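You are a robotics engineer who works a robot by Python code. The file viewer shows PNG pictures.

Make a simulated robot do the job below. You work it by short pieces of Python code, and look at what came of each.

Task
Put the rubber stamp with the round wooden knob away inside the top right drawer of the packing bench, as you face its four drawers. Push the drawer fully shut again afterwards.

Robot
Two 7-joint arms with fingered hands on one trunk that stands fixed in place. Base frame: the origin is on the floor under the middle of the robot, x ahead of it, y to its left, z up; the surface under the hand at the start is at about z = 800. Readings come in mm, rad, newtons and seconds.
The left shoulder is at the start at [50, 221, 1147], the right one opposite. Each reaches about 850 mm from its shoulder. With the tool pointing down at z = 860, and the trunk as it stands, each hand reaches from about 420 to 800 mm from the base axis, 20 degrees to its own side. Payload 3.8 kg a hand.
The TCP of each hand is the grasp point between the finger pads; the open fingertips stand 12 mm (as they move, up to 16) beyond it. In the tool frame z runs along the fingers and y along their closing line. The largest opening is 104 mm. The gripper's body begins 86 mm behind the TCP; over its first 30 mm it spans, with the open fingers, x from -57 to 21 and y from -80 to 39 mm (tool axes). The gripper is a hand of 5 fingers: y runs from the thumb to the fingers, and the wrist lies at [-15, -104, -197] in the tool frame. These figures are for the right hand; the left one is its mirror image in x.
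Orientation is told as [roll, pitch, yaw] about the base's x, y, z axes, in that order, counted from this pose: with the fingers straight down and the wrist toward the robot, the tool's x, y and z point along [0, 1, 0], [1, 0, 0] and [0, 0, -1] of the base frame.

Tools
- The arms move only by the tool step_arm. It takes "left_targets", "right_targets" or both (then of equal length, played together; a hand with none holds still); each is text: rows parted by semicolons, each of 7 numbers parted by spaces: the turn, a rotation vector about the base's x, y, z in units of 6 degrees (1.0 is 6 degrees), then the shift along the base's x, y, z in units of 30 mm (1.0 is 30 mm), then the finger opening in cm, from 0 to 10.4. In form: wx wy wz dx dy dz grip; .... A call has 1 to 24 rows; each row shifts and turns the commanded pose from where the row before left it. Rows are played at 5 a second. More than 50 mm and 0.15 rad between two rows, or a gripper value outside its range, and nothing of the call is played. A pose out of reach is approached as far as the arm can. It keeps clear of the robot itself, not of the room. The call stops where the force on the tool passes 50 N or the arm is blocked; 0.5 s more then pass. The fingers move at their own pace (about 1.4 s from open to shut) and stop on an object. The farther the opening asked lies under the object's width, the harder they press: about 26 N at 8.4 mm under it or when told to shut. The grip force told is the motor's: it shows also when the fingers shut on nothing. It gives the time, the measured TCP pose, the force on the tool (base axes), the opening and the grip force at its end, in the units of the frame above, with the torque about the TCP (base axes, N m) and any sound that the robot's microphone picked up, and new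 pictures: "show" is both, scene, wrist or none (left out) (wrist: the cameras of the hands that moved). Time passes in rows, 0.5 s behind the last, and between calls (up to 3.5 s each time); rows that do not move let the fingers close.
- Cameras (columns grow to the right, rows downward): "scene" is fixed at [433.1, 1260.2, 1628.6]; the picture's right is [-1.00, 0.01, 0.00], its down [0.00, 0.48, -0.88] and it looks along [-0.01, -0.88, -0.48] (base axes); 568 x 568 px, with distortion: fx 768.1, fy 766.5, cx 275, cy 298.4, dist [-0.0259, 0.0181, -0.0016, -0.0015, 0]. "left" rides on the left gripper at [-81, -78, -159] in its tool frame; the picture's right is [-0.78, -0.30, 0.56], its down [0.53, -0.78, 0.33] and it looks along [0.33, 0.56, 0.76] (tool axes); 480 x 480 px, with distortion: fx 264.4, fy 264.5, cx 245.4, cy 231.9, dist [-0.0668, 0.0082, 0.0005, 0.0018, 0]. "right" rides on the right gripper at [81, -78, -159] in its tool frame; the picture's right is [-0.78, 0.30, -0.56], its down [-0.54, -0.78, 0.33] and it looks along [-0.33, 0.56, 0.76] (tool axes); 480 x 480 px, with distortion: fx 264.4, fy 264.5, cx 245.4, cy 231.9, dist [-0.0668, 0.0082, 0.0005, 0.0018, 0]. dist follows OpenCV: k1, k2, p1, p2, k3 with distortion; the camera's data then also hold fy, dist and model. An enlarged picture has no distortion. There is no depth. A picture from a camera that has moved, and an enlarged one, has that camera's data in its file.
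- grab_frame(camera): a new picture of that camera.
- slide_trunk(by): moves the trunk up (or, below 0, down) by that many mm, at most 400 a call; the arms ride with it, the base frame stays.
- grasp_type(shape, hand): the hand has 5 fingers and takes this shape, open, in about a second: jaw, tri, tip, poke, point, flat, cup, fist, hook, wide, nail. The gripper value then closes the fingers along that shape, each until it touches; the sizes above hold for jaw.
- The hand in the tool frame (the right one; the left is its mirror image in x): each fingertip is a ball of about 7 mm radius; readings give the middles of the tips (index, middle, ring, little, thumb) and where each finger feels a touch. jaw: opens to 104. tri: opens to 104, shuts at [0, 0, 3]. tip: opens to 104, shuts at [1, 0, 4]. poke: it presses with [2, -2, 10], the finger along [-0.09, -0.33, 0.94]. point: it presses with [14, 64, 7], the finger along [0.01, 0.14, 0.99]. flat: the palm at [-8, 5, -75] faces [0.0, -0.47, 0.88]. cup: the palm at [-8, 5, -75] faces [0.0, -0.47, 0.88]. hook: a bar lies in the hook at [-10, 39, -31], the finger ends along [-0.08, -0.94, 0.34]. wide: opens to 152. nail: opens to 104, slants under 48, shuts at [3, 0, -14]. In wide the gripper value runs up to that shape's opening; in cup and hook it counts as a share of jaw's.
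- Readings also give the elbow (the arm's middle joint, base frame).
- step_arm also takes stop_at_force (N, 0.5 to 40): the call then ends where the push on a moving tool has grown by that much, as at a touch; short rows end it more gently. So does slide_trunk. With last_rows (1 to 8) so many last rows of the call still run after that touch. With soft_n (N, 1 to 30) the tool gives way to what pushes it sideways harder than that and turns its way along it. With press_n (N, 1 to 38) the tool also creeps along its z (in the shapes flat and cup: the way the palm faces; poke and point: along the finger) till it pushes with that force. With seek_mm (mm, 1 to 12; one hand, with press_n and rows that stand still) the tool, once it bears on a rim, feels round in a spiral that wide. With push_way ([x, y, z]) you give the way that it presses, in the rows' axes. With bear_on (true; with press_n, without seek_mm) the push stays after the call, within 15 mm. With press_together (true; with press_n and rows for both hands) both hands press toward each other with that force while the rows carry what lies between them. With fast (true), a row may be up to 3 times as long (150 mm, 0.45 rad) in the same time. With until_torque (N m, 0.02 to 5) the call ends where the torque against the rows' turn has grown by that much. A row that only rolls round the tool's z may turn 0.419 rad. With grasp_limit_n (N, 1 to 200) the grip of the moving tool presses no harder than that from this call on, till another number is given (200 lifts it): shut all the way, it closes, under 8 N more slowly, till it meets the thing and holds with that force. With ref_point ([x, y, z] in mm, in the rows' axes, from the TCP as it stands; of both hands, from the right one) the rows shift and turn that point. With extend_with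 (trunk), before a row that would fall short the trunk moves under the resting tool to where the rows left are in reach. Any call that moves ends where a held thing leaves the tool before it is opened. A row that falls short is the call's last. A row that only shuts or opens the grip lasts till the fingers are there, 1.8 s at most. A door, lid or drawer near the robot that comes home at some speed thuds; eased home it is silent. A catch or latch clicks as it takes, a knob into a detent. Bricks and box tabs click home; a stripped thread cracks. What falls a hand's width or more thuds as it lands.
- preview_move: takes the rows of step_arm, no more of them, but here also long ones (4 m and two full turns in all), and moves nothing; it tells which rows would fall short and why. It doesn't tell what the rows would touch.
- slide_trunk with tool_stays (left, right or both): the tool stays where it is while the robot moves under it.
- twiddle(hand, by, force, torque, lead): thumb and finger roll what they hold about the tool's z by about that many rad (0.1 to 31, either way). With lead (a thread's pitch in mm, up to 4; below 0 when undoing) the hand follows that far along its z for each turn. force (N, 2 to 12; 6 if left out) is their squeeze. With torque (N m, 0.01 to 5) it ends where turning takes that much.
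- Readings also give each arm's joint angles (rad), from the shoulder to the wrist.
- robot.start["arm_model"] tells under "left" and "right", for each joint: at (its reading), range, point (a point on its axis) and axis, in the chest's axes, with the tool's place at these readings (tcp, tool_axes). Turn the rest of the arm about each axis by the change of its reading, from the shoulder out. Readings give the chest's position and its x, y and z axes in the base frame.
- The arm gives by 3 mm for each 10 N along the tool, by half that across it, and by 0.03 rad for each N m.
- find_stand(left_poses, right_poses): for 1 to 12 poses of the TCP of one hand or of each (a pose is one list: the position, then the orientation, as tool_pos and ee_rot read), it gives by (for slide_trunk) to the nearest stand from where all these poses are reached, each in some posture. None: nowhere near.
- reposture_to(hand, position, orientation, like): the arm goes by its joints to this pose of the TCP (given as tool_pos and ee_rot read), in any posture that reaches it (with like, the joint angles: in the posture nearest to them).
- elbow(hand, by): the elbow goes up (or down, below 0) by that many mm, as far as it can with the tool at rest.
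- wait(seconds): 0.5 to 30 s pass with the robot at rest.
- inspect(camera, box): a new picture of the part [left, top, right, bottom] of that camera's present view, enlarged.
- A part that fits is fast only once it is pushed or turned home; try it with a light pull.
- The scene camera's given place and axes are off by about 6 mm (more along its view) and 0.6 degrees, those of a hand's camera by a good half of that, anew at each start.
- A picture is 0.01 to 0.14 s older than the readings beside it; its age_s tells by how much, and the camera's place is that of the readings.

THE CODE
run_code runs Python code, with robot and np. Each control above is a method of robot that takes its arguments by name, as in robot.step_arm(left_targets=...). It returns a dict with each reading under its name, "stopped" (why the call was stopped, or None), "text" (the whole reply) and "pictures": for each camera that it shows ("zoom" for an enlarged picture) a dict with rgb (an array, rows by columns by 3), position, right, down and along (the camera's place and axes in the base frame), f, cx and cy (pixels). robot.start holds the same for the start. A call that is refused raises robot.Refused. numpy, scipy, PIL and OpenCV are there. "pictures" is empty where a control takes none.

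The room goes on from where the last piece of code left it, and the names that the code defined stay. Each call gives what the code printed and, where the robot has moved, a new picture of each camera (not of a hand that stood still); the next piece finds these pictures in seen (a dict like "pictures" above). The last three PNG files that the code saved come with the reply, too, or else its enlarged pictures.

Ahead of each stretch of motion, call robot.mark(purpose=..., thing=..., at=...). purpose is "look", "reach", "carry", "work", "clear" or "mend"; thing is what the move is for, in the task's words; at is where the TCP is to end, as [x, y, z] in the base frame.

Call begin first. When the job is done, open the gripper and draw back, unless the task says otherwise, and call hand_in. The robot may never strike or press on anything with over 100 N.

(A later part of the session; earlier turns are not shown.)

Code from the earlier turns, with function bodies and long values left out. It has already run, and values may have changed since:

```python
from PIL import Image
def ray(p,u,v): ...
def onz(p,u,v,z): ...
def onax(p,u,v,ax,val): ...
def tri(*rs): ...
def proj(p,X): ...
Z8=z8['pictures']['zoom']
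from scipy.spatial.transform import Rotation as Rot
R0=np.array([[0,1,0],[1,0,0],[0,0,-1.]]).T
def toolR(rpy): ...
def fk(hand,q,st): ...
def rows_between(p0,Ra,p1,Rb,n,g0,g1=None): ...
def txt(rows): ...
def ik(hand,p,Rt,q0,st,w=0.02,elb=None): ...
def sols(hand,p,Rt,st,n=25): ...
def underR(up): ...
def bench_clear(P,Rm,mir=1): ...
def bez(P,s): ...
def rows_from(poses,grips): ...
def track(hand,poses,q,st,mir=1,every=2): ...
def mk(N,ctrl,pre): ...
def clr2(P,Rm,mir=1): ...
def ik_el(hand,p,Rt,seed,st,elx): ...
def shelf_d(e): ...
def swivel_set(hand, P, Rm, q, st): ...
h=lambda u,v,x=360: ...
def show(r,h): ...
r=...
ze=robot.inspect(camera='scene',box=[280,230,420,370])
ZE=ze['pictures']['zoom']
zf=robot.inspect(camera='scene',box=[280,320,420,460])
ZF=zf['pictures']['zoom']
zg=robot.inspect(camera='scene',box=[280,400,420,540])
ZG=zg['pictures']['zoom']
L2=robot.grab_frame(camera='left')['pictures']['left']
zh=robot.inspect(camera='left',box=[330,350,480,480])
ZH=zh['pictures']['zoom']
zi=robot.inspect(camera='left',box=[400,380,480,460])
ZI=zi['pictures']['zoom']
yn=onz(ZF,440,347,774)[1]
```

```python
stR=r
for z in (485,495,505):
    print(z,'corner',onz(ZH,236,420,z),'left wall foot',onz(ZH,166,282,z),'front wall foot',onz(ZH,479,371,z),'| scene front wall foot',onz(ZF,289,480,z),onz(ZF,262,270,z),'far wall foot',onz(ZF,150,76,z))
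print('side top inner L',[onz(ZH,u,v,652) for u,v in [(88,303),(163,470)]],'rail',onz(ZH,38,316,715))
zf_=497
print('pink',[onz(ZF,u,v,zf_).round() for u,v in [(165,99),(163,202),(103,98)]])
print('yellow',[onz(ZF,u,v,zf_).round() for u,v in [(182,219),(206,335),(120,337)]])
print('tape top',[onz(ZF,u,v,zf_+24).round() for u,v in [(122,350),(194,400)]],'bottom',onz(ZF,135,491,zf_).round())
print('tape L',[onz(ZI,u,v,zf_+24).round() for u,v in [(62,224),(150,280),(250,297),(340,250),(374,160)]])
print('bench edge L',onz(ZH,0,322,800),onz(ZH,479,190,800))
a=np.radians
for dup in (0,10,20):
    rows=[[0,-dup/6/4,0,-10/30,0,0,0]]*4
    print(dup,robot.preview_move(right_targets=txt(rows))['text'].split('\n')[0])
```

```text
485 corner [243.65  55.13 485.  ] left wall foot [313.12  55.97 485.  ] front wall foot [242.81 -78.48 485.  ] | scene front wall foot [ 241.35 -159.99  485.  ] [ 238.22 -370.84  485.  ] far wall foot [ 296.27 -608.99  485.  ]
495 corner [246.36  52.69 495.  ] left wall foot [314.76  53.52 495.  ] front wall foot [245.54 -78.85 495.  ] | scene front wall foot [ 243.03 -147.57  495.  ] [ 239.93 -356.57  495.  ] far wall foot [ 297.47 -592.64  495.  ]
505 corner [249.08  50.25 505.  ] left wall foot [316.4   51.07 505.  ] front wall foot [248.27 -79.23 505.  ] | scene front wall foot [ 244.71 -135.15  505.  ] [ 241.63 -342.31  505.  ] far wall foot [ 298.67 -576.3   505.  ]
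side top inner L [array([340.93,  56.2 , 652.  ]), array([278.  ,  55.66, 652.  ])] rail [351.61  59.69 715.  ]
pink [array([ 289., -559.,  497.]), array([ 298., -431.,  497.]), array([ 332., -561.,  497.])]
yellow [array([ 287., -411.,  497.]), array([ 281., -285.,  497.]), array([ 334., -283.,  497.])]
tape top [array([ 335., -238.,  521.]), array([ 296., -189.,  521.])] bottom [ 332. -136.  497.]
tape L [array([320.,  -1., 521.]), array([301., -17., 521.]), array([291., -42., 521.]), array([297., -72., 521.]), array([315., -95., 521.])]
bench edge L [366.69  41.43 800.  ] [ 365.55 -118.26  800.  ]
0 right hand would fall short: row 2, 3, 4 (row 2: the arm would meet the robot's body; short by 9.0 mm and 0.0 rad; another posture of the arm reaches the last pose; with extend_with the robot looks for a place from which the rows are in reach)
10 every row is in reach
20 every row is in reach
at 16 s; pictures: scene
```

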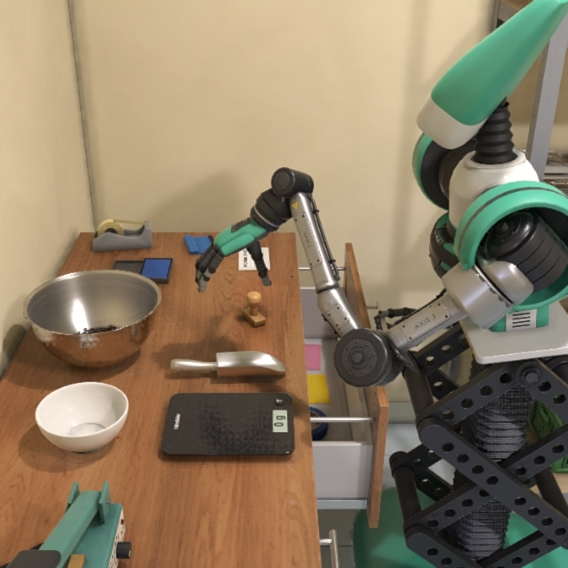

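```python
print('column front',onax(Z8,163,492,1,130),onax(Z8,192,228,1,130),onax(ZG,441,245,1,-130))
rows=[[0,-12/6/4,0,-8/30,0,0,0]]*4
pv=robot.preview_move(right_targets=txt(rows))['text'];print(pv)
if pv.startswith('every'):
    robot.mark(purpose='work',thing='top right drawer',at=[138,-280,747])
    r=robot.step_arm(right_targets=txt(rows),stop_at_force=22);show(r,'right')
```

```text
column front [157.66 130.   459.87] [157.96 130.   732.36] [ 153.61 -130.    443.13]
every row is in reach
right fingertips at the last pose, as now bent (base frame): [[147.0, -286.0, 741.0], [146.0, -269.0, 740.0], [145.0, -252.0, 736.0], [133.0, -237.0, 732.0], [136.0, -280.0, 752.0]]
clock: 17.8
right_tool_pos: [141.8, -280.3, 750.0]
right_ee_rot: [3.122, 1.008, -0.014]
right_force: [7.8, -0.9, 5.9]
right_torque: [-0.39, 0.07, 0.03]
right_width: 4.1
right_grip_force: 26.1
right_shape: jaw
right_fingertips: [[6.1, 9.0, 3.7], [-11.1, 9.9, 2.7], [-27.3, 11.7, -0.5], [-42.9, 9.7, -12.6], [-0.3, -5.1, 1.4]]
right_touch: [[5.5, 8.8, -1.6], [-11.7, 6.7, -2.1], [-28.3, 8.1, -2.1], [-44.3, 6.8, -8.0], [0.2, -2.6, -2.3]]
right_joint angles: [-1.086, -0.182, 0.26, 1.787, -0.319, 1.0, -2.806]
right_elbow: [-212.8, -177.3, 1019.3]
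right joints allow a turn about the tool's z of: [1.92, 0.0]
stopped None
at 18 s; pictures: scene, right
```

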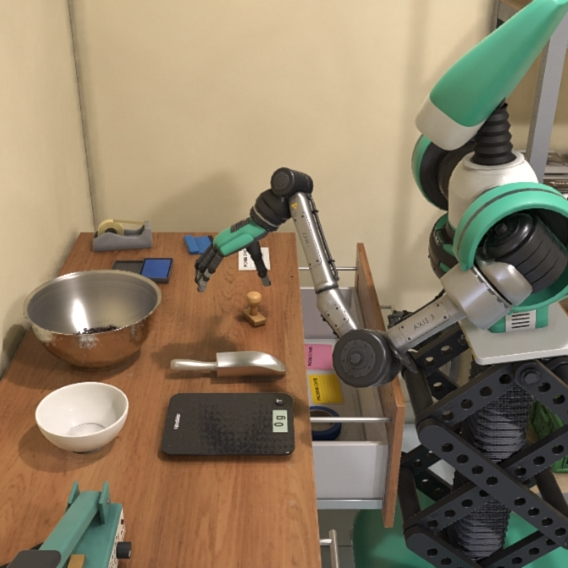

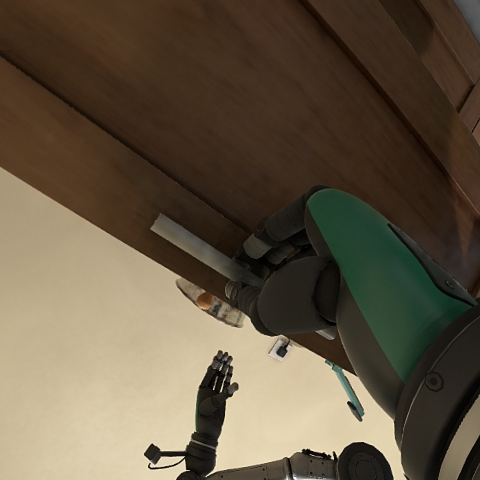

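```python
stR=r
zf=robot.inspect(camera='scene',box=[290,330,420,460]);ZF=zf['pictures']['zoom']
zh=robot.inspect(camera='left',box=[330,350,480,480]);ZH=zh['pictures']['zoom']
zj=robot.inspect(camera='scene',box=[230,280,280,330]);ZJ=zj['pictures']['zoom']
```

```text
at 18 s; pictures: 050_zoom.png, 051_zoom.png, 052_zoom.png
```

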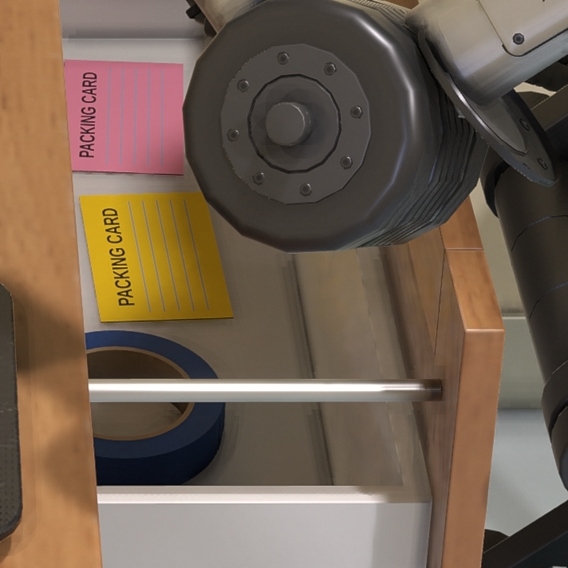

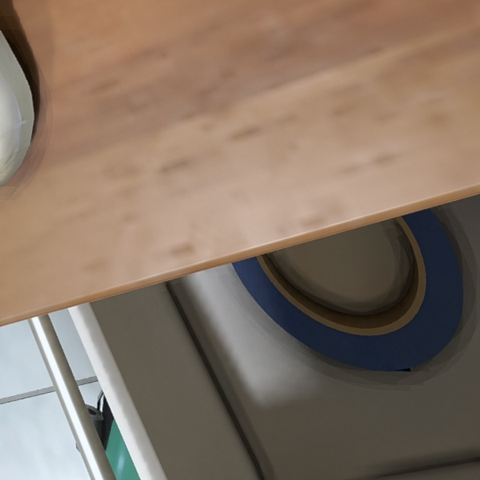

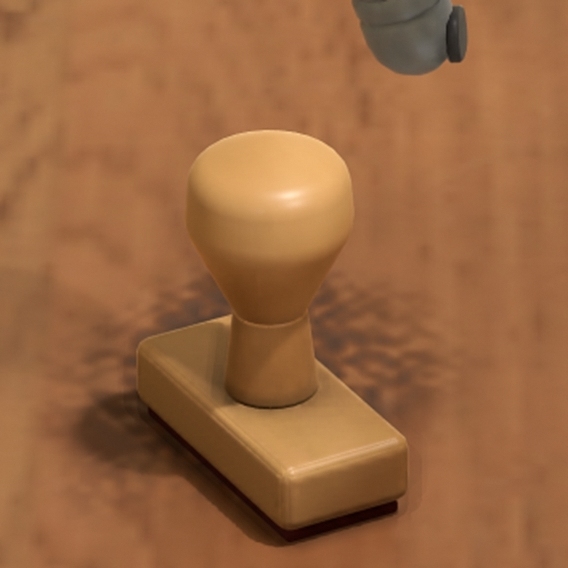

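```python
for z in (495,520,560,620):
    print(z,'tape mark shift',onz(ZH,408,370,z)-onz(ZH,363,297,z))
zf_=495
print('yellow',[onz(ZF,u,v,zf_).round() for u,v in [(204,192),(233,318),(100,322),(80,195)]])
print('tape2',[onz(ZF,u,v,zf_+24).round() for u,v in [(115,330),(224,390),(130,461)]],onz(ZF,135,485,zf_))
def circ(P):
    P=np.array(P)[:,:2];A=np.c_[2*P,np.ones(len(P))];s=np.linalg.lstsq(A,(P**2).sum(1),rcond=None)[0];return s[:2],np.sqrt(s[2]+s[0]**2+s[1]**2)
for z in (519,620):
    print(z,'tape1',circ([onz(ZH,u,v,z) for u,v in [(232,264),(280,330),(340,363),(392,371),(440,350),(462,290),(452,245),(433,210)]]),'tape2',circ([onz(ZF,u,v,z) for u,v in [(88,333),(120,330),(170,340),(208,364),(224,400),(200,440),(160,457),(120,460),(96,457)]]))
print('front top',onz(ZF,503,331,774),onz(ZF,465,331,774),'inner wall top',onz(ZF,403,486,652),'wall foot',onz(ZF,333,480,zf_),onz(ZF,295,260,zf_))
# stamp
yk=-170.5
for n,uv in dict(top=(268,130),wl=(185,205),wr=(354,205),neckl=(233,305),neckr=(309,305),footl=(226,385),footr=(318,385)).items(): print(n,onax(ZJ,*uv,1,yk))
print('base',[onz(ZJ,u,v,817.5).round(1) for u,v in [(287,478),(408,437),(137,343)]],'bottom',onz(ZJ,291,541,800),onz(ZJ,398,511,800))
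```

```text
495 tape mark shift [-33.34  -0.13   0.  ]
520 tape mark shift [-32.03  -0.12   0.  ]
560 tape mark shift [-29.94  -0.11   0.  ]
620 tape mark shift [-26.8  -0.1   0. ]
yellow [array([ 256., -414.,  495.]), array([ 249., -287.,  495.]), array([ 325., -284.,  495.]), array([ 331., -412.,  495.])]
tape2 [array([ 320., -243.,  519.]), array([ 264., -189.,  519.]), array([ 318., -129.,  519.])] [ 314.48 -138.43  495.  ]
519 tape1 (array([314.97, -47.16]), np.float64(56.39165684613475)) tape2 (array([ 320.68, -186.07]), np.float64(56.76690081152372))
620 tape1 (array([332.27, -56.17]), np.float64(47.10945778900966)) tape2 (array([330.92, -54.42]), np.float64(51.59976221930119))
front top [179.9 104.4 774. ] [196.16 104.25 774.  ] inner wall top [208.31  57.11 652.  ] wall foot [ 208.79 -141.63  495.  ] [ 208.05 -343.31  495.  ]
top [ 465.22 -170.5   871.05]
wl [ 480.9 -170.5  855.3]
wr [ 449.39 -170.5   855.14]
neckl [ 472.28 -170.5   833.92]
neckr [ 458.02 -170.5   833.85]
footl [ 473.86 -170.5   816.67]
footr [ 456.51 -170.5   816.58]
base [array([ 461.9, -134.1,  817.5]), array([ 439.5, -149.1,  817.5]), array([ 491. , -185.4,  817.5])] bottom [ 461.42 -140.82  800.  ] [ 441.48 -151.69  800.  ]
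at 18 s; pictures: none, as the robot has not moved
```

```python
st=stR
def LR(yaw,tilt,roll=0): return Rot.from_euler('z',yaw,degrees=True).as_matrix()@Rot.from_euler('y',tilt,degrees=True).as_matrix()@Rot.from_euler('x',roll,degrees=True).as_matrix()@R0
def slerp(Ra_,Rb_,s): return Rot.from_rotvec(Rot.from_matrix(Rb_@Ra_.T).as_rotvec()*s).as_matrix()@Ra_
pl=np.array([495.9,-20.1,973.9]);Rl=toolR([0,0,0]);ql=np.array(st['left_joint angles'])
K=np.array([465.5,-170.5,855.5])
Rp=LR(-59,30);Tp=K-Rp@[2.5,0,0]
preL=Tp+[0,0,30]-35*Rp[:,2]
Rd=LR(-5,30);Kd=np.array([252,-118,550.5]);Td=Kd-Rd@[2.5,0,0]
A=[(bez([pl,[480,-150,975],preL],i/10),slerp(Rl,Rp,i/10)) for i in range(11)]
B=[(Tp,Rp)]
C=[(bez([Tp,Tp+[0,0,110],[270,-118,960],[272,-118,850]],i/8),slerp(Rp,Rd,i/8)) for i in range(1,9)]
D=[(np.array([272,-118,750.]),Rd),(np.array([262,-118,650.]),Rd),(Td,Rd)]
q=ql
for i,(P,Rm) in enumerate(A+B+C+D):
    q,e,er,pts=ik('left',P,Rm,q,st);print(i,P.round(),q,'e %.1f %.3f'%(e,er),'el',pts[3].round(),'wr',pts[5].round())
print(robot.preview_move(left_targets=txt(rows_from(A+B+C+D,[6]*22)))['text'])
```

```text
0 [496. -20. 974.] [ 0.92  0.03 -0.73  1.91  0.12 -1.98  0.77] e 0.0 0.000 el [273. 210. 952.] wr [ 391.   -5. 1171.]
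1 [493. -45. 974.] [ 0.96 -0.03 -0.75  1.82  0.17 -1.98  0.71] e 0.0 0.000 el [280. 193. 961.] wr [ 400.  -26. 1176.]
2 [490. -68. 972.] [ 1.   -0.08 -0.76  1.74  0.22 -1.96  0.65] e 0.0 0.000 el [285. 178. 971.] wr [ 409.  -46. 1179.]
3 [487. -90. 969.] [ 1.03 -0.13 -0.77  1.65  0.27 -1.95  0.58] e 0.0 0.000 el [289. 163. 981.] wr [ 418.  -65. 1180.]
4 [ 485. -109.  965.] [ 1.07 -0.18 -0.78  1.55  0.32 -1.93  0.5 ] e 0.0 0.000 el [291. 148. 991.] wr [ 428.  -84. 1180.]
5 [ 482. -127.  960.] [ 1.1  -0.23 -0.78  1.44  0.37 -1.9   0.43] e 0.0 0.000 el [ 293.  134. 1001.] wr [ 439. -102. 1178.]
6 [ 480. -142.  954.] [ 1.14 -0.28 -0.79  1.33  0.42 -1.88  0.34] e 0.0 0.000 el [ 294.  121. 1012.] wr [ 449. -120. 1174.]
7 [ 478. -156.  946.] [ 1.17 -0.33 -0.79  1.21  0.46 -1.85  0.25] e 0.0 0.000 el [ 294.  107. 1023.] wr [ 460. -138. 1168.]
8 [ 476. -168.  937.] [ 1.21 -0.38 -0.79  1.08  0.5  -1.82  0.15] e 0.0 0.000 el [ 293.   94. 1036.] wr [ 470. -154. 1160.]
9 [ 474. -178.  927.] [ 1.29 -0.4  -0.86  0.94  0.64 -1.77  0.07] e 0.0 0.000 el [ 297.   86. 1055.] wr [ 480. -171. 1150.]
10 [ 472. -187.  916.] [ 1.45 -0.4  -1.09  0.77  0.97 -1.65  0.02] e 0.1 0.000 el [ 305.   83. 1090.] wr [ 489. -186. 1139.]
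11 [ 463. -172.  856.] [ 1.31 -0.31 -1.16  0.9   0.93 -1.59  0.05] e 0.0 0.000 el [ 305.  106. 1050.] wr [ 480. -171. 1079.]
12 [ 455. -169.  891.] [ 1.34 -0.28 -1.12  1.    0.93 -1.68  0.21] e 0.0 0.000 el [ 311.  115. 1056.] wr [ 472. -167. 1114.]
13 [ 433. -163.  917.] [ 1.32 -0.23 -1.1   1.17  0.92 -1.78  0.4 ] e 0.0 0.000 el [ 315.  128. 1051.] wr [ 450. -159. 1140.]
14 [ 402. -155.  931.] [ 1.28 -0.18 -1.08  1.36  0.91 -1.88  0.61] e 0.0 0.000 el [ 315.  142. 1039.] wr [ 418. -148. 1154.]
15 [ 367. -145.  935.] [ 1.22 -0.14 -1.08  1.54  0.89 -1.97  0.81] e 0.0 0.000 el [ 310.  154. 1021.] wr [ 382. -137. 1158.]
16 [ 332. -135.  929.] [ 1.18 -0.09 -1.12  1.7   0.92 -2.01  1.03] e 0.0 0.000 el [ 308.  169. 1009.] wr [ 345. -125. 1152.]
17 [ 301. -126.  913.] [ 1.15 -0.03 -1.19  1.83  0.94 -2.01  1.25] e 0.0 0.000 el [305. 185. 999.] wr [ 314. -115. 1136.]
18 [ 280. -120.  886.] [ 1.08  0.01 -1.24  1.91  0.88 -2.01  1.4 ] e 0.0 0.000 el [294. 195. 980.] wr [ 291. -107. 1109.]
19 [ 272. -118.  850.] [ 1.01  0.05 -1.3   1.92  0.81 -1.97  1.51] e 0.0 0.000 el [281. 206. 961.] wr [ 281. -104. 1073.]
20 [ 272. -118.  750.] [ 0.92  0.11 -1.45  1.8   0.67 -1.73  1.46] e 0.0 0.000 el [260. 223. 937.] wr [ 281. -104.  973.]
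21 [ 262. -118.  650.] [ 0.82  0.1  -1.56  1.59  0.55 -1.5   1.44] e 0.0 0.000 el [235. 221. 915.] wr [ 271. -104.  873.]
22 [ 252. -120.  550.] [ 0.71  0.01 -1.64  1.25  0.47 -1.24  1.4 ] e 0.0 0.000 el [208. 194. 897.] wr [ 261. -106.  774.]
every row is in reach
left fingertips at the last pose, as now bent (base frame): [[300.0, -131.0, 519.0], [302.0, -114.0, 518.0], [306.0, -98.0, 521.0], [315.0, -83.0, 539.0], [200.0, -116.0, 579.0]]
at 18 s; pictures: scene
```

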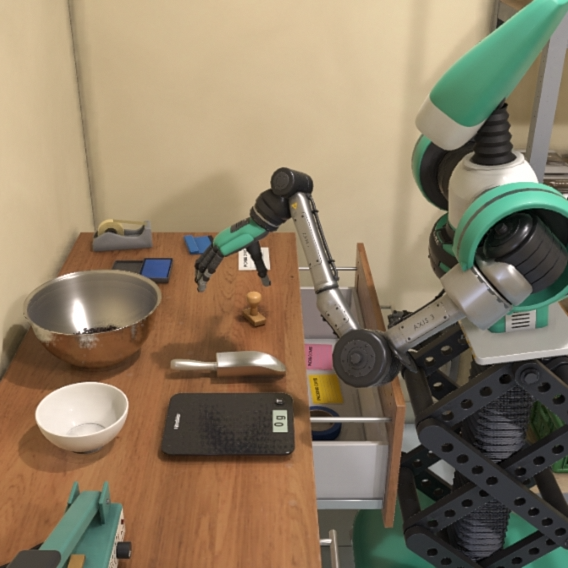

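```python
preL=Tp+[2,-3,58]
ss=[(1-np.cos(np.pi*i/12))/2*0.5+0.5*i/12 for i in range(13)]
A=[(bez([pl,[475,-140,965],preL],s),slerp(Rl,Rp,s)) for s in ss]
rows=rows_from(A,np.linspace(10,5.8,12))
print(np.abs(np.linalg.norm(np.array(rows)[:,:3],axis=1)).max()*np.radians(6))
robot.mark(purpose='reach',thing='rubber stamp with the round wooden knob',at=Tp.round().tolist())
r=robot.step_arm(left_targets=txt(rows));show(r,'left');print(r['right_tool_pos'],r['right_force'])
```

```text
0.12173645309489714
clock: 21.3
left_tool_pos: [464.6, -174.8, 912.9]
left_ee_rot: [-0.002, 0.518, -1.031]
left_force: [-0.2, 0.1, 0.2]
left_torque: [-0.04, -0.01, 0.03]
left_width: 58.8
left_grip_force: 0.1
left_shape: jaw
left_fingertips: [[-5.9, 36.2, 4.2], [10.6, 36.7, 4.5], [27.1, 35.8, -0.4], [42.5, 38.8, -11.3], [0.4, -37.3, 3.2]]
left_joint angles: [1.538, -0.286, -1.33, 0.888, 1.246, -1.56, 0.105]
left_elbow: [319.6, 112.1, 1109.2]
left joints allow a turn about the tool's z of: [0.349, -0.698]
stopped None
[141.7, -280.5, 750.1] [7.0, -0.9, 6.8]
at 21 s; pictures: scene, left
```

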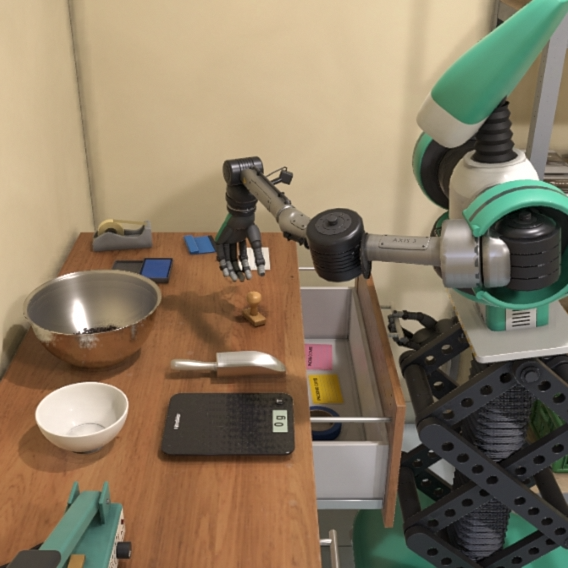

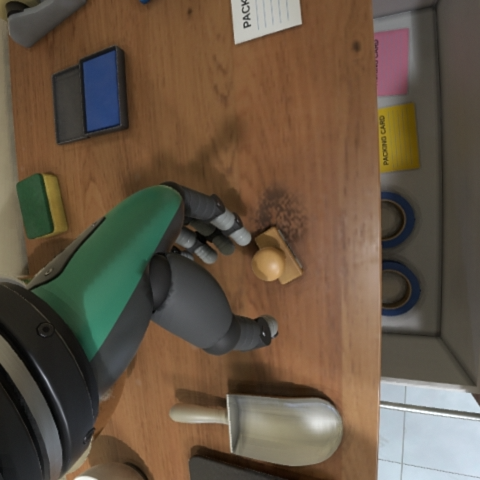

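```python
L3=seen['left']
zk=robot.inspect(camera='left',box=[230,210,320,300]);ZK=zk['pictures']['zoom']
zl=robot.inspect(camera='left',box=[320,180,480,340]);ZL=zl['pictures']['zoom']
zm=robot.inspect(camera='scene',box=[200,150,330,340]);ZM=zm['pictures']['zoom']
print(L3['position'],proj(ZK,K))
```

```text
[ 403.  -225.9 1091. ] [212.74 308.66]
at 21 s; pictures: 057_zoom.png, 058_zoom.png, 059_zoom.png
```

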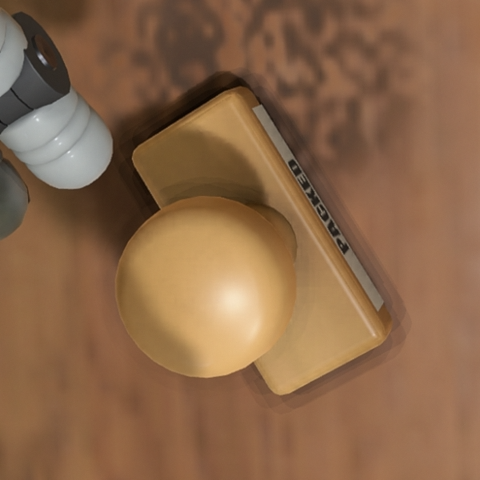

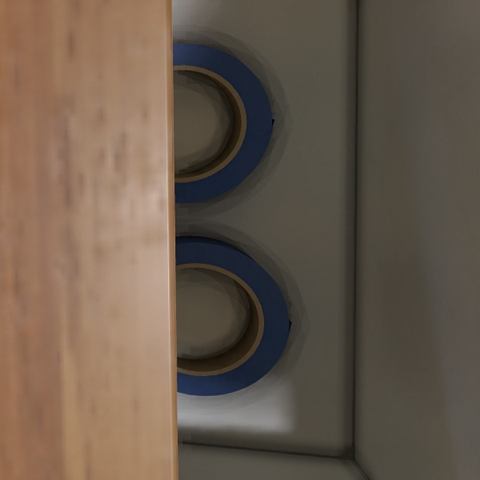

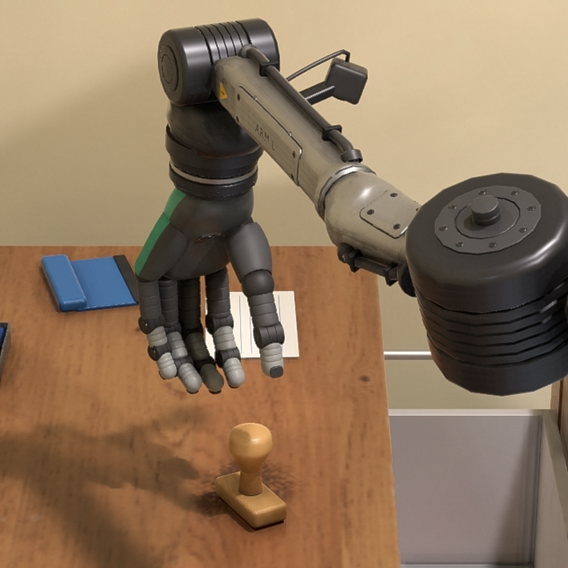

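```python
print('knob',onz(ZK,206,287,856),tri(ray(ZK,206,287),ray(ZJ,269.5,205)))
c=[onz(ZK,u,v,817) for u,v in [(130,153),(238,86),(384,336),(277,397)]];print(c,np.mean(c,0))
# check the hand camera with the fingertips
PL=np.array(r['left_tool_pos']);RL=toolR(r['left_ee_rot'])
print('index tip predicted',proj(ZK,PL+RL@r['left_fingertips'][0]),'seen about (72,150)')
print('scene tips',[proj(ZM,PL+RL@t).round() for t in r['left_fingertips']])
print('tape2',circ([onz(ZL,u,v,519) for u,v in [(175,43),(220,50),(258,80),(272,120),(258,165),(225,192),(177,202)]]))
print('tape1',circ([onz(ZL,u,v,519) for u,v in [(178,243),(230,250),(272,280),(290,325),(272,370),(235,393),(180,392)]]))
for z in (485,495): print('wall foot',onz(ZL,356,100,z),onz(ZL,354,300,z),'corner',onz(ZL,353,458,z))
print('edge',onz(ZL,173,20,800),onz(ZL,178,460,800))
print('corner tri',tri(ray(ZL,353,458),ray(ZH,266,487)))
```

```text
knob [ 466.4  -174.47  856.  ] (array([ 466.1 , -173.91,  853.65]), [0.9, 0.9])
[array([ 491.65, -193.89,  817.  ]), array([ 468.15, -206.98,  817.  ]), array([ 441.31, -156.63,  817.  ]), array([ 463.27, -143.45,  817.  ])] [ 466.09 -175.24  817.  ]
index tip predicted [ 85.74 150.81] seen about (72,150)
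scene tips [array([237., 377.]), array([217., 383.]), array([195., 381.]), array([170., 372.]), array([274., 366.])]
tape2 (array([ 320.65, -191.12]), np.float64(55.77042610680243))
tape1 (array([310.94, -50.72]), np.float64(55.83482649932493))
wall foot [ 206.66 -200.75  485.  ] [207.26 -59.76 485.  ] corner [207.4   56.35 485.  ]
wall foot [ 209.9  -201.17  495.  ] [210.49 -62.51 495.  ] corner [210.63  51.7  495.  ]
edge [ 362.57 -244.9   800.  ] [363.19 -83.32 800.  ]
corner tri (array([205.73,  63.12, 469.66]), [3.1, 3.1])
at 21 s; pictures: none, as the robot has not moved
```

```python
K=np.array([465.3,-173.2,855.0]);Tp=K-Rp@[2.5,0,0];d=(Tp+[0.6,0,0.4]-preL)/30
rows=[[0,0,0,*(d*f),g] for f,g in zip((0.3,0.3,0.25,0.15),(5.8,5.8,5.8,5.8))]+[[0,0,0,0,0,0,5.8],[0,0,0,0,0,0,0]]
robot.mark(purpose='reach',thing='rubber stamp with the round wooden knob',at=Tp.round().tolist())
r=robot.step_arm(left_targets=txt(rows),grasp_limit_n=12);show(r,'left');print(r['right_tool_pos'],r['right_force'],r['right_grip_force'])
zm=robot.inspect(camera='scene',box=[205,250,295,340]);ZM=zm['pictures']['zoom']
zk=robot.inspect(camera='left',box=[180,200,340,360]);ZK=zk['pictures']['zoom']
```

```text
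clock: 24.2
left_tool_pos: [464.1, -175.1, 857.6]
left_ee_rot: [-0.002, 0.518, -1.031]
left_force: [-0.2, 0.4, 0.7]
left_mean force: [-0.12, 0.02, -0.07]
left_torque: [-0.02, 0.01, 0.0]
left_width: 22.7
left_grip_force: 10.5
left_shape: jaw
left_fingertips: [[-6.4, 16.0, 4.1], [10.6, 17.1, 4.2], [26.6, 12.2, 0.1], [43.1, 12.2, -12.0], [-0.1, -24.1, 2.3]]
left_touch: [[-3.7, 10.8, 3.9], [8.7, 11.6, 4.5], -, -, [1.4, -17.5, 1.2]]
left_joint angles: [1.518, -0.278, -1.51, 0.869, 1.342, -1.412, 0.115]
left_elbow: [317.2, 112.9, 1095.2]
left joints allow a turn about the tool's z of: [0.349, -0.698]
stopped None
[141.5, -280.5, 750.2] [6.8, -2.3, 7.7] 25.9
at 24 s; pictures: scene, left, 061_zoom.png, 062_zoom.png
```

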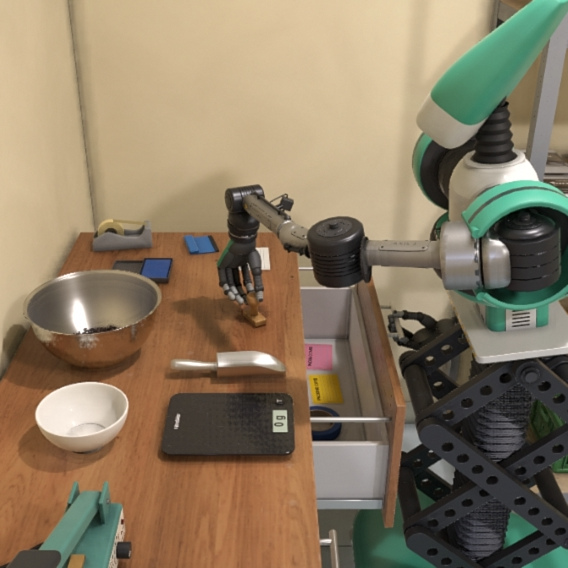

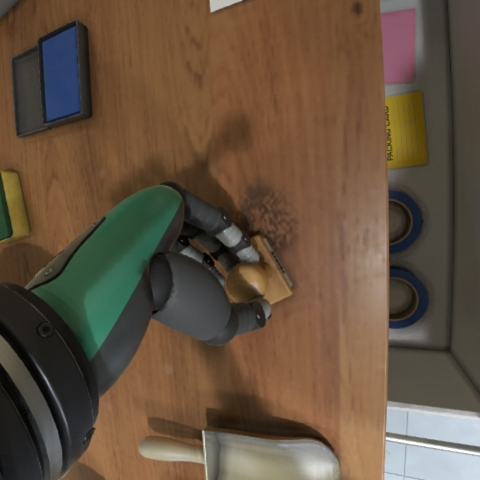

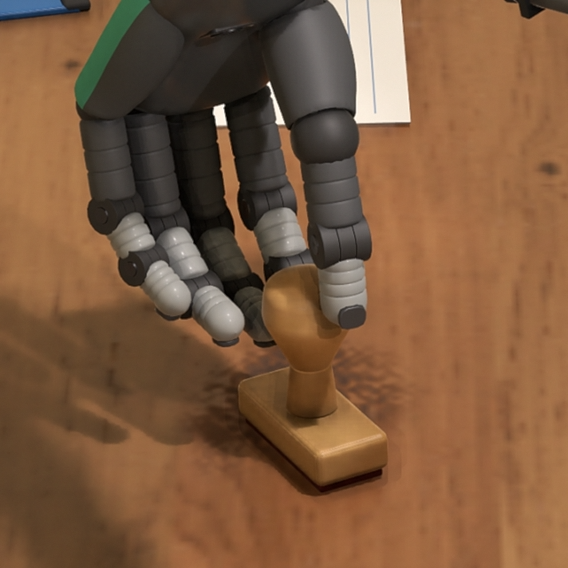

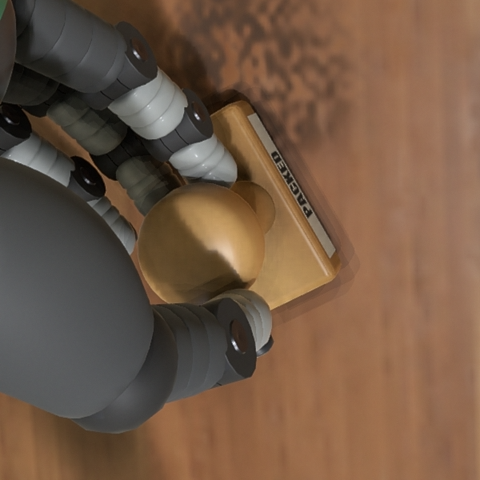

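```python
cs=[onz(ZM,u,v,817.5).round(1) for u,v in [(318,457),(386,433),(239,381)]];print('base',cs,(cs[1]+cs[2])/2)
print('knob',tri(ray(ZK,203,245),ray(ZM,306,305)))
print('base L',[onz(ZK,u,v,817).round(1) for u,v in [(238,101),(334,278)]])
print('heights: neck foot',tri(ray(ZM,386,433),ray(ZK,334,278)))
stG=r
PG=np.array(r['left_tool_pos']);RG=toolR(r['left_ee_rot'])
Rd=LR(-1,30)
top=np.array([254,-122,865.])
ss=[(1-np.cos(np.pi*i/14))/2*0.5+0.5*i/14 for i in range(15)]
Pc=Tp+[0.6,0,0.4]
C=[(bez([Pc,Pc+[0,0,85],[270,-125,935],top],s),slerp(Rp,Rd,np.clip((s-0.08)/0.92,0,1))) for s in ss]
print([p.round() for p,_ in C])
rowsC=rows_from(C,[0]*14);print(np.linalg.norm(np.array(rowsC)[:,:3],axis=1).max()*np.radians(6))
rowsD=[[0,0,0,0,0,-1.3,0]]*8
print(robot.preview_move(left_targets=txt(rowsC+rowsD))['text'])
q=np.array(r['left_joint angles'])
for P,Rm in C+[(top-[0,0,z],Rd) for z in (80,160,240,312)]:
    q,e,er,pts=ik('left',P,Rm,q,r);print(P.round(),q,'%.1f'%e,'el',pts[3].round(),'wr',pts[5].round())
```

```text
base [array([ 461.4, -132.5,  817.5]), array([ 438.8, -148.3,  817.5]), array([ 489.2, -184.4,  817.5])] [ 464.   -166.35  817.5 ]
knob (array([ 465.78, -170.94,  854.38]), [0.2, 0.2])
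base L [array([ 466.2, -203.3,  817. ]), array([ 440.2, -151.7,  817. ])]
heights: neck foot (array([ 439.62, -151.27,  815.95]), [0.8, 0.8])
[array([ 464., -174.,  855.]), array([ 463., -174.,  866.]), array([ 459., -173.,  877.]), array([ 450., -171.,  890.]), array([ 436., -167.,  901.]), array([ 416., -162.,  910.]), array([ 392., -156.,  916.]), array([ 365., -149.,  918.]), array([ 337., -142.,  917.]), array([ 312., -136.,  912.]), array([ 290., -131.,  904.]), array([ 274., -127.,  894.]), array([ 263., -124.,  883.]), array([ 257., -123.,  873.]), array([ 254., -122.,  865.])]
0.10050786043205862
every row is in reach
left fingertips at the last pose, as now bent (base frame): [[266.0, -128.0, 542.0], [267.0, -111.0, 541.0], [265.0, -95.0, 547.0], [272.0, -80.0, 557.0], [232.0, -122.0, 563.0]]
[ 464. -174.  855.] [ 1.52 -0.28 -1.51  0.87  1.34 -1.41  0.11] 0.0 el [ 319.  112. 1096.] wr [ 481. -174. 1078.]
[ 463. -174.  866.] [ 1.53 -0.27 -1.5   0.89  1.35 -1.43  0.12] 0.0 el [ 320.  114. 1101.] wr [ 480. -174. 1089.]
[ 459. -173.  877.] [ 1.55 -0.25 -1.49  0.93  1.35 -1.45  0.17] 0.0 el [ 323.  119. 1105.] wr [ 476. -172. 1100.]
[ 450. -171.  890.] [ 1.57 -0.21 -1.48  1.01  1.35 -1.48  0.28] 0.0 el [ 327.  129. 1109.] wr [ 467. -169. 1113.]
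[ 436. -167.  901.] [ 1.58 -0.17 -1.47  1.12  1.35 -1.51  0.42] 0.0 el [ 331.  142. 1112.] wr [ 453. -164. 1124.]
[ 416. -162.  910.] [ 1.58 -0.12 -1.46  1.25  1.34 -1.54  0.59] 0.0 el [ 335.  157. 1113.] wr [ 433. -157. 1133.]
[ 392. -156.  916.] [ 1.58 -0.07 -1.46  1.39  1.33 -1.58  0.77] 0.0 el [ 338.  171. 1113.] wr [ 408. -150. 1139.]
[ 365. -149.  918.] [ 1.57 -0.02 -1.46  1.53  1.33 -1.61  0.96] 0.0 el [ 340.  184. 1110.] wr [ 380. -141. 1141.]
[ 337. -142.  917.] [ 1.56  0.01 -1.46  1.66  1.31 -1.64  1.15] 0.0 el [ 340.  195. 1106.] wr [ 351. -133. 1140.]
[ 312. -136.  912.] [ 1.54  0.04 -1.47  1.76  1.3  -1.66  1.32] 0.0 el [ 340.  202. 1100.] wr [ 325. -125. 1135.]
[ 290. -131.  904.] [ 1.52  0.06 -1.49  1.84  1.28 -1.68  1.48] 0.0 el [ 339.  207. 1093.] wr [ 302. -119. 1127.]
[ 274. -127.  894.] [ 1.49  0.07 -1.51  1.9   1.26 -1.69  1.61] 0.0 el [ 337.  210. 1085.] wr [ 285. -114. 1117.]
[ 263. -124.  883.] [ 1.47  0.07 -1.53  1.94  1.23 -1.69  1.71] 0.0 el [ 336.  212. 1078.] wr [ 273. -110. 1106.]
[ 257. -123.  873.] [ 1.45  0.08 -1.55  1.96  1.21 -1.69  1.79] 0.0 el [ 334.  213. 1072.] wr [ 266. -108. 1096.]
[ 254. -122.  865.] [ 1.43  0.08 -1.57  1.96  1.19 -1.69  1.84] 0.0 el [ 333.  214. 1067.] wr [ 262. -107. 1088.]
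[ 254. -122.  785.] [ 1.34  0.08 -1.72  1.88  1.04 -1.55  1.82] 0.0 el [ 322.  215. 1036.] wr [ 262. -107. 1008.]
[ 254. -122.  705.] [ 1.23  0.06 -1.85  1.73  0.92 -1.41  1.79] 0.0 el [ 307.  210. 1005.] wr [ 262. -107.  928.]
[ 254. -122.  625.] [ 1.11  0.01 -1.94  1.52  0.83 -1.25  1.75] 0.0 el [286. 196. 974.] wr [ 262. -107.  848.]
[ 254. -122.  553.] [ 0.99 -0.06 -2.    1.25  0.78 -1.09  1.69] 0.0 el [260. 175. 946.] wr [ 262. -107.  776.]
at 24 s; pictures: scene
```

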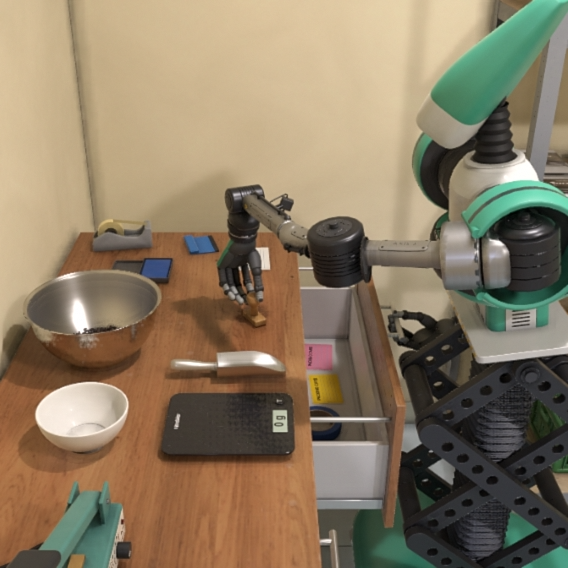

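```python
robot.mark(purpose='carry',thing='rubber stamp with the round wooden knob',at=[254,-122,553])
r=robot.step_arm(left_targets=txt(rowsC));show(r,'left');print(r['right_tool_pos'],r['right_force'],r['right_grip_force'])
zm=robot.inspect(camera='scene',box=[280,170,450,340]);ZM=zm['pictures']['zoom']
```

```text
clock: 27.4
left_tool_pos: [254.5, -120.7, 864.1]
left_ee_rot: [-0.004, 0.526, -0.02]
left_force: [-1.6, -0.1, -1.0]
left_torque: [0.0, 0.02, -0.03]
left_width: 20.9
left_grip_force: 12.3
left_shape: jaw
left_fingertips: [[-5.9, 16.2, 5.3], [10.6, 17.1, 4.2], [27.0, 10.4, -0.3], [42.9, 11.7, -11.7], [0.1, -21.6, 3.1]]
left_touch: [[-4.3, 12.8, 4.3], [8.9, 12.7, 4.2], -, -, [0.8, -16.0, 1.3]]
left_joint angles: [1.536, 0.077, -1.628, 1.969, 1.262, -1.609, 1.876]
left_elbow: [339.0, 211.7, 1094.4]
left joints allow a turn about the tool's z of: [4.189, -1.571]
stopped None
[141.5, -280.6, 750.2] [7.1, -0.5, 6.0] 26.1
at 27 s; pictures: scene, left, 067_zoom.png
```

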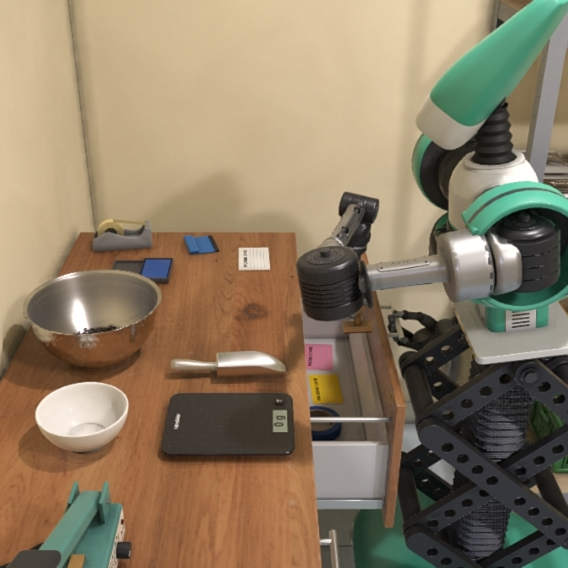

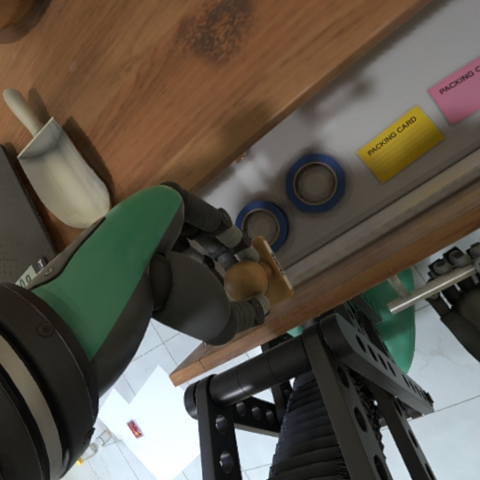

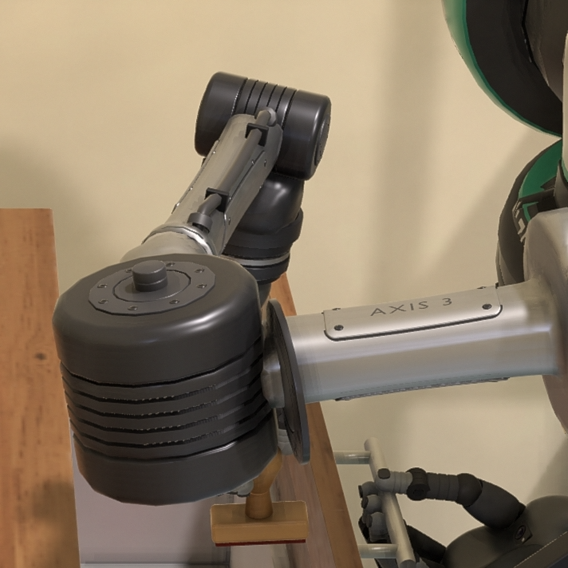

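```python
L4=seen['left']
print('housing',onax(ZM,197,130,1,-107),onax(ZM,330,110,1,-107),'flange',onax(ZM,303,215,1,-107))
print('stamp',onax(ZM,216,545,1,-105),onax(ZM,306,542,1,-105),onax(ZM,210,520,1,-105),onax(ZM,308,520,1,-105))
zn=robot.inspect(camera='left',box=[340,80,470,210]);ZN=zn['pictures']['zoom']
zo=robot.inspect(camera='left',box=[220,140,370,290]);ZO=zo['pictures']['zoom']
print(L4['position'],proj(ZO,[251,-120,495]))
```

```text
housing [ 298.43 -107.   1082.38] [ 222.99 -107.   1094.3 ] flange [ 234.53 -107.   1029.19]
stamp [ 275.8  -105.    806.53] [ 219.77 -105.    808.4 ] [ 280.3  -105.    824.62] [ 219.48 -105.    824.29]
[ 264.9 -202.6 1042.1] [271.38 297.83]
at 27 s; pictures: 069_zoom.png, 070_zoom.png
```

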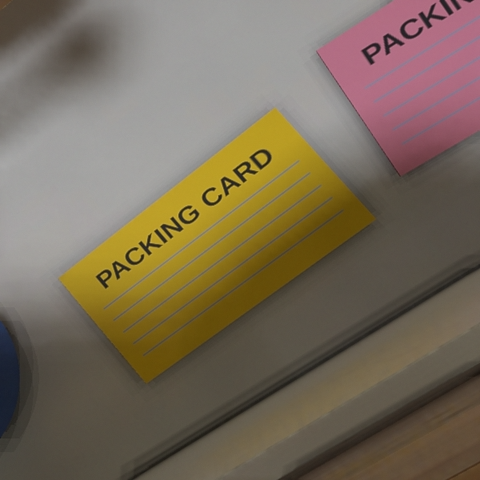

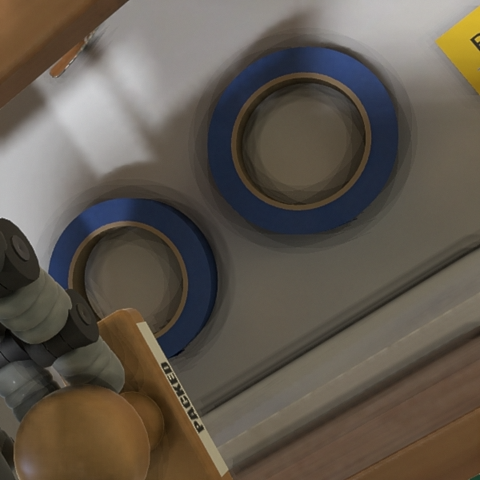

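```python
for a_,b_ in [((60,278),(100,322)),((147,383),(233,318)),((374,219),(204,192)),((274,108),(80,195))]: print(tri(ray(ZN,*a_),ray(ZF,*b_)))
print('tape2',circ([onz(ZO,u,v,517) for u,v in [(305,46),(375,75),(398,135),(372,205),(300,234),(232,205),(208,145),(235,78)]]))
print('tape1',circ([onz(ZO,u,v,517) for u,v in [(130,198),(185,218),(210,270),(200,325),(70,222),(50,260)]]))
print('wall foot',onz(ZO,215,400,493),onz(ZO,470,245,493),onz(ZN,300,372,493))
```

```text
(array([ 325.09, -286.78,  492.6 ]), [0.2, 0.2])
(array([ 249.08, -290.19,  492.45]), [0.1, 0.1])
(array([ 255.82, -416.44,  493.73]), [0.3, 0.3])
(array([ 331.23, -412.17,  495.  ]), [0.5, 0.5])
tape2 (array([ 320.79, -191.16]), np.float64(56.06862737612743))
tape1 (array([311.95, -51.53]), np.float64(55.81174740268195))
wall foot [214.2  -49.53 493.  ] [ 212.6  -235.42  493.  ] [ 210.55 -350.75  493.  ]
at 27 s; pictures: none, as the robot has not moved
```

```python
steps=np.array([15,30,42,45,45,42,35,23,13.]);f=steps/steps.sum()
rows=[[0,0,0,1.5*k/30,-4.5*k/30,-s/30,0] for s,k in zip(steps,f)]
robot.mark(purpose='carry',thing='rubber stamp with the round wooden knob',at=[256,-126,550])
r=robot.step_arm(left_targets=txt(rows));show(r,'left');print(r['right_tool_pos'],r['right_force'],r['right_grip_force'])
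zk=robot.inspect(camera='left',box=[160,170,360,370]);ZK=zk['pictures']['zoom']
```

```text
clock: 29.7
left_tool_pos: [254.1, -127.4, 575.1]
left_ee_rot: [-0.002, 0.528, -0.021]
left_force: [0.2, -1.3, -1.0]
left_torque: [0.02, 0.0, 0.02]
left_width: 21.4
left_grip_force: 12.3
left_shape: jaw
left_fingertips: [[-5.9, 16.2, 5.3], [10.6, 17.1, 4.2], [27.0, 10.4, -0.3], [42.9, 11.7, -11.7], [0.1, -21.6, 3.1]]
left_touch: [[-3.8, 12.3, 3.6], [8.5, 12.3, 3.5], -, -, [-0.2, -17.6, 1.2]]
left_joint angles: [0.97, -0.033, -1.911, 1.316, 0.738, -1.176, 1.66]
left_elbow: [260.2, 183.2, 942.3]
left joints allow a turn about the tool's z of: [0.873, -0.698]
stopped None
[141.4, -280.6, 750.2] [6.0, -1.9, 6.8] 26.0
at 30 s; pictures: scene, left, 072_zoom.png
```

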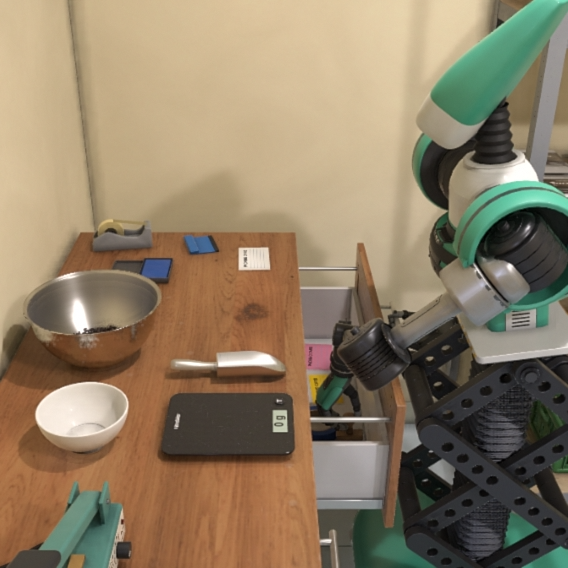

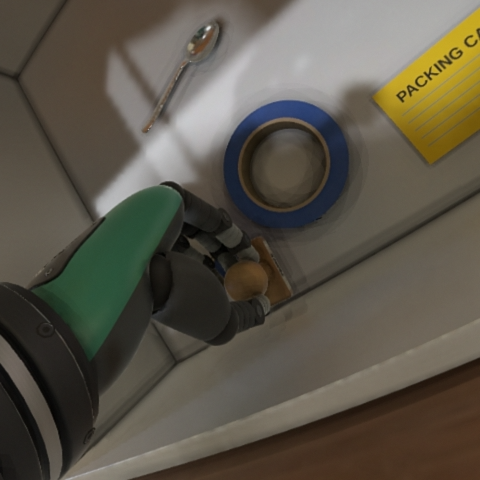

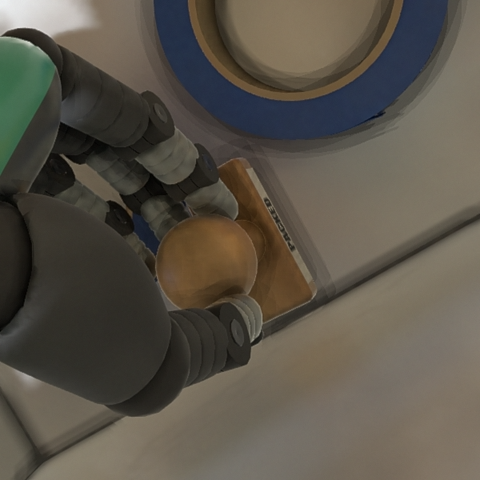

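```python
cb=[onz(ZK,u,v,535).round(1) for u,v in [(234,160),(312,292)]];print('base near corners',cb)
wf=onz(ZK,400,257,493);print('wall foot',wf,'tape2 rim',onz(ZK,290,139,517),onz(ZK,215,115,517))
print('tape2',circ([onz(seen['left'],u,v,517) for u,v in [(285,100),(335,122),(349,165),(330,210),(285,228),(240,207),(223,165),(240,122)]]))
if cb[1][0]-wf[0]>4:
    robot.mark(purpose='carry',thing='rubber stamp with the round wooden knob',at=[256,-126,550])
    rows=[[0,0,0,0.5/30,0.5/30,-s/30,0] for s in (6,6,5)]+[[0,0,0,0,0,-s/30,0] for s in (3,2,2,2,2,2,2)]
    r=robot.step_arm(left_targets=txt(rows),stop_at_force=2.5);show(r,'left')
    zk=robot.inspect(camera='left',box=[160,170,360,370]);ZK=zk['pictures']['zoom']
```

```text
base near corners [array([ 279.4, -140.1,  535. ]), array([ 224.2, -136.8,  535. ])]
wall foot [ 210.76 -162.6   493.  ] tape2 rim [ 274.87 -157.88  517.  ] [ 299.75 -138.23  517.  ]
tape2 (array([ 320.95, -190.36]), np.float64(56.111662943664264))
clock: 31.7
left_tool_pos: [256.7, -126.7, 553.8]
left_ee_rot: [-0.004, 0.526, -0.02]
left_force: [0.1, -0.5, -0.3]
left_torque: [-0.01, 0.0, -0.03]
left_width: 21.3
left_grip_force: 12.3
left_shape: jaw
left_fingertips: [[-6.0, 15.2, 4.1], [10.8, 16.1, 3.3], [27.0, 10.4, -0.3], [42.9, 11.7, -11.7], [0.1, -21.6, 3.1]]
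left_touch: [[-4.3, 11.2, 3.8], [8.5, 11.7, 3.0], -, -, [-0.4, -17.3, 1.6]]
left_joint angles: [0.838, -0.03, -1.794, 1.223, 0.616, -1.18, 1.559]
left_elbow: [231.2, 183.0, 917.8]
left joints allow a turn about the tool's z of: [0.873, -0.524]
stopped in row 7 (left hand): the force on the tool changed by as much as was asked; the commanded pose now lies on the row's line, as far along as the tool got
stopped stopped in row 7 (left hand): the force on the tool changed by as much as was asked; the commanded pose now lies on the row's line, as far along as the tool got
at 32 s; pictures: scene, left, 075_zoom.png
```

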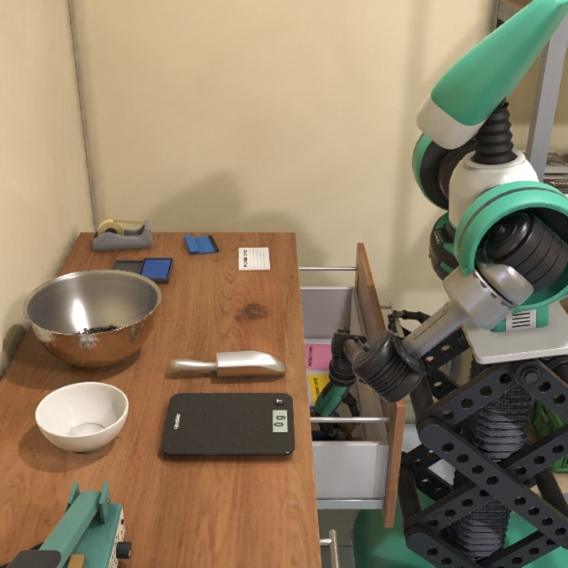

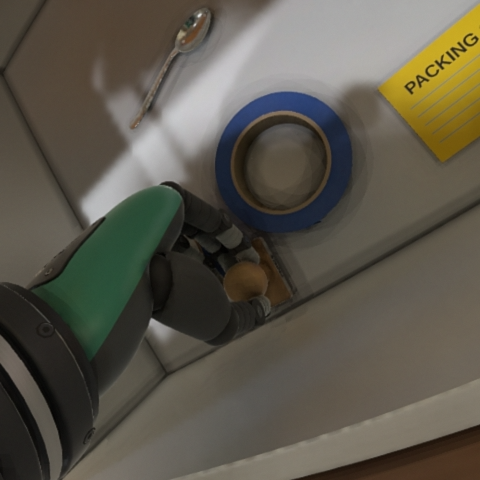

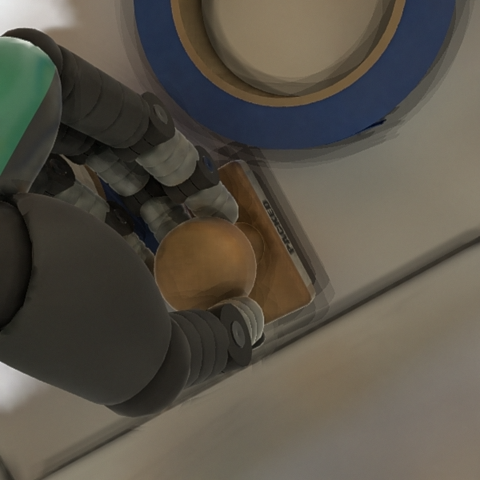

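```python
rows=[[0,0,0,0,0,0,5.0]]+[[0,0,0,dx/30,0,s/30,5.0] for s,dx in zip((8,16,28,40,46,46,46,46,40,28,14),(1,1,0,0,0,0,0,0,0,0,0))]
pv=robot.preview_move(left_targets=txt(rows))['text'];print(pv)
robot.mark(purpose='clear',thing='rubber stamp with the round wooden knob',at=[258,-126,912])
r=robot.step_arm(left_targets=txt(rows));show(r,'left');print(r['right_tool_pos'],r['right_force'],r['right_grip_force'])
zo=robot.inspect(camera='left',box=[230,160,370,300]);ZO=zo['pictures']['zoom']
zf2=robot.inspect(camera='scene',box=[300,380,400,480])
```

```text
every row is in reach
left fingertips at the last pose, as now bent (base frame): [[270.0, -132.0, 900.0], [272.0, -115.0, 900.0], [268.0, -98.0, 906.0], [276.0, -83.0, 915.0], [239.0, -125.0, 919.0]]
clock: 35.8
left_tool_pos: [258.1, -125.2, 912.8]
left_ee_rot: [-0.003, 0.521, -0.019]
left_force: [-0.2, 0.2, -0.6]
left_torque: [-0.02, 0.0, 0.0]
left_width: 48.6
left_grip_force: 0.1
left_shape: jaw
left_fingertips: [[-5.7, 32.1, 4.9], [10.7, 32.1, 4.5], [27.8, 32.3, -0.2], [42.7, 33.9, -12.0], [0.5, -32.8, 2.5]]
left_joint angles: [1.543, 0.061, -1.492, 1.962, 1.318, -1.73, 1.85]
left_elbow: [341.5, 211.6, 1099.5]
left joints allow a turn about the tool's z of: [4.189, -1.571]
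stopped None
[142.0, -280.9, 751.4] [2.0, -0.6, 2.8] 26.1
at 36 s; pictures: scene, left, 079_zoom.png, 080_zoom.png
```

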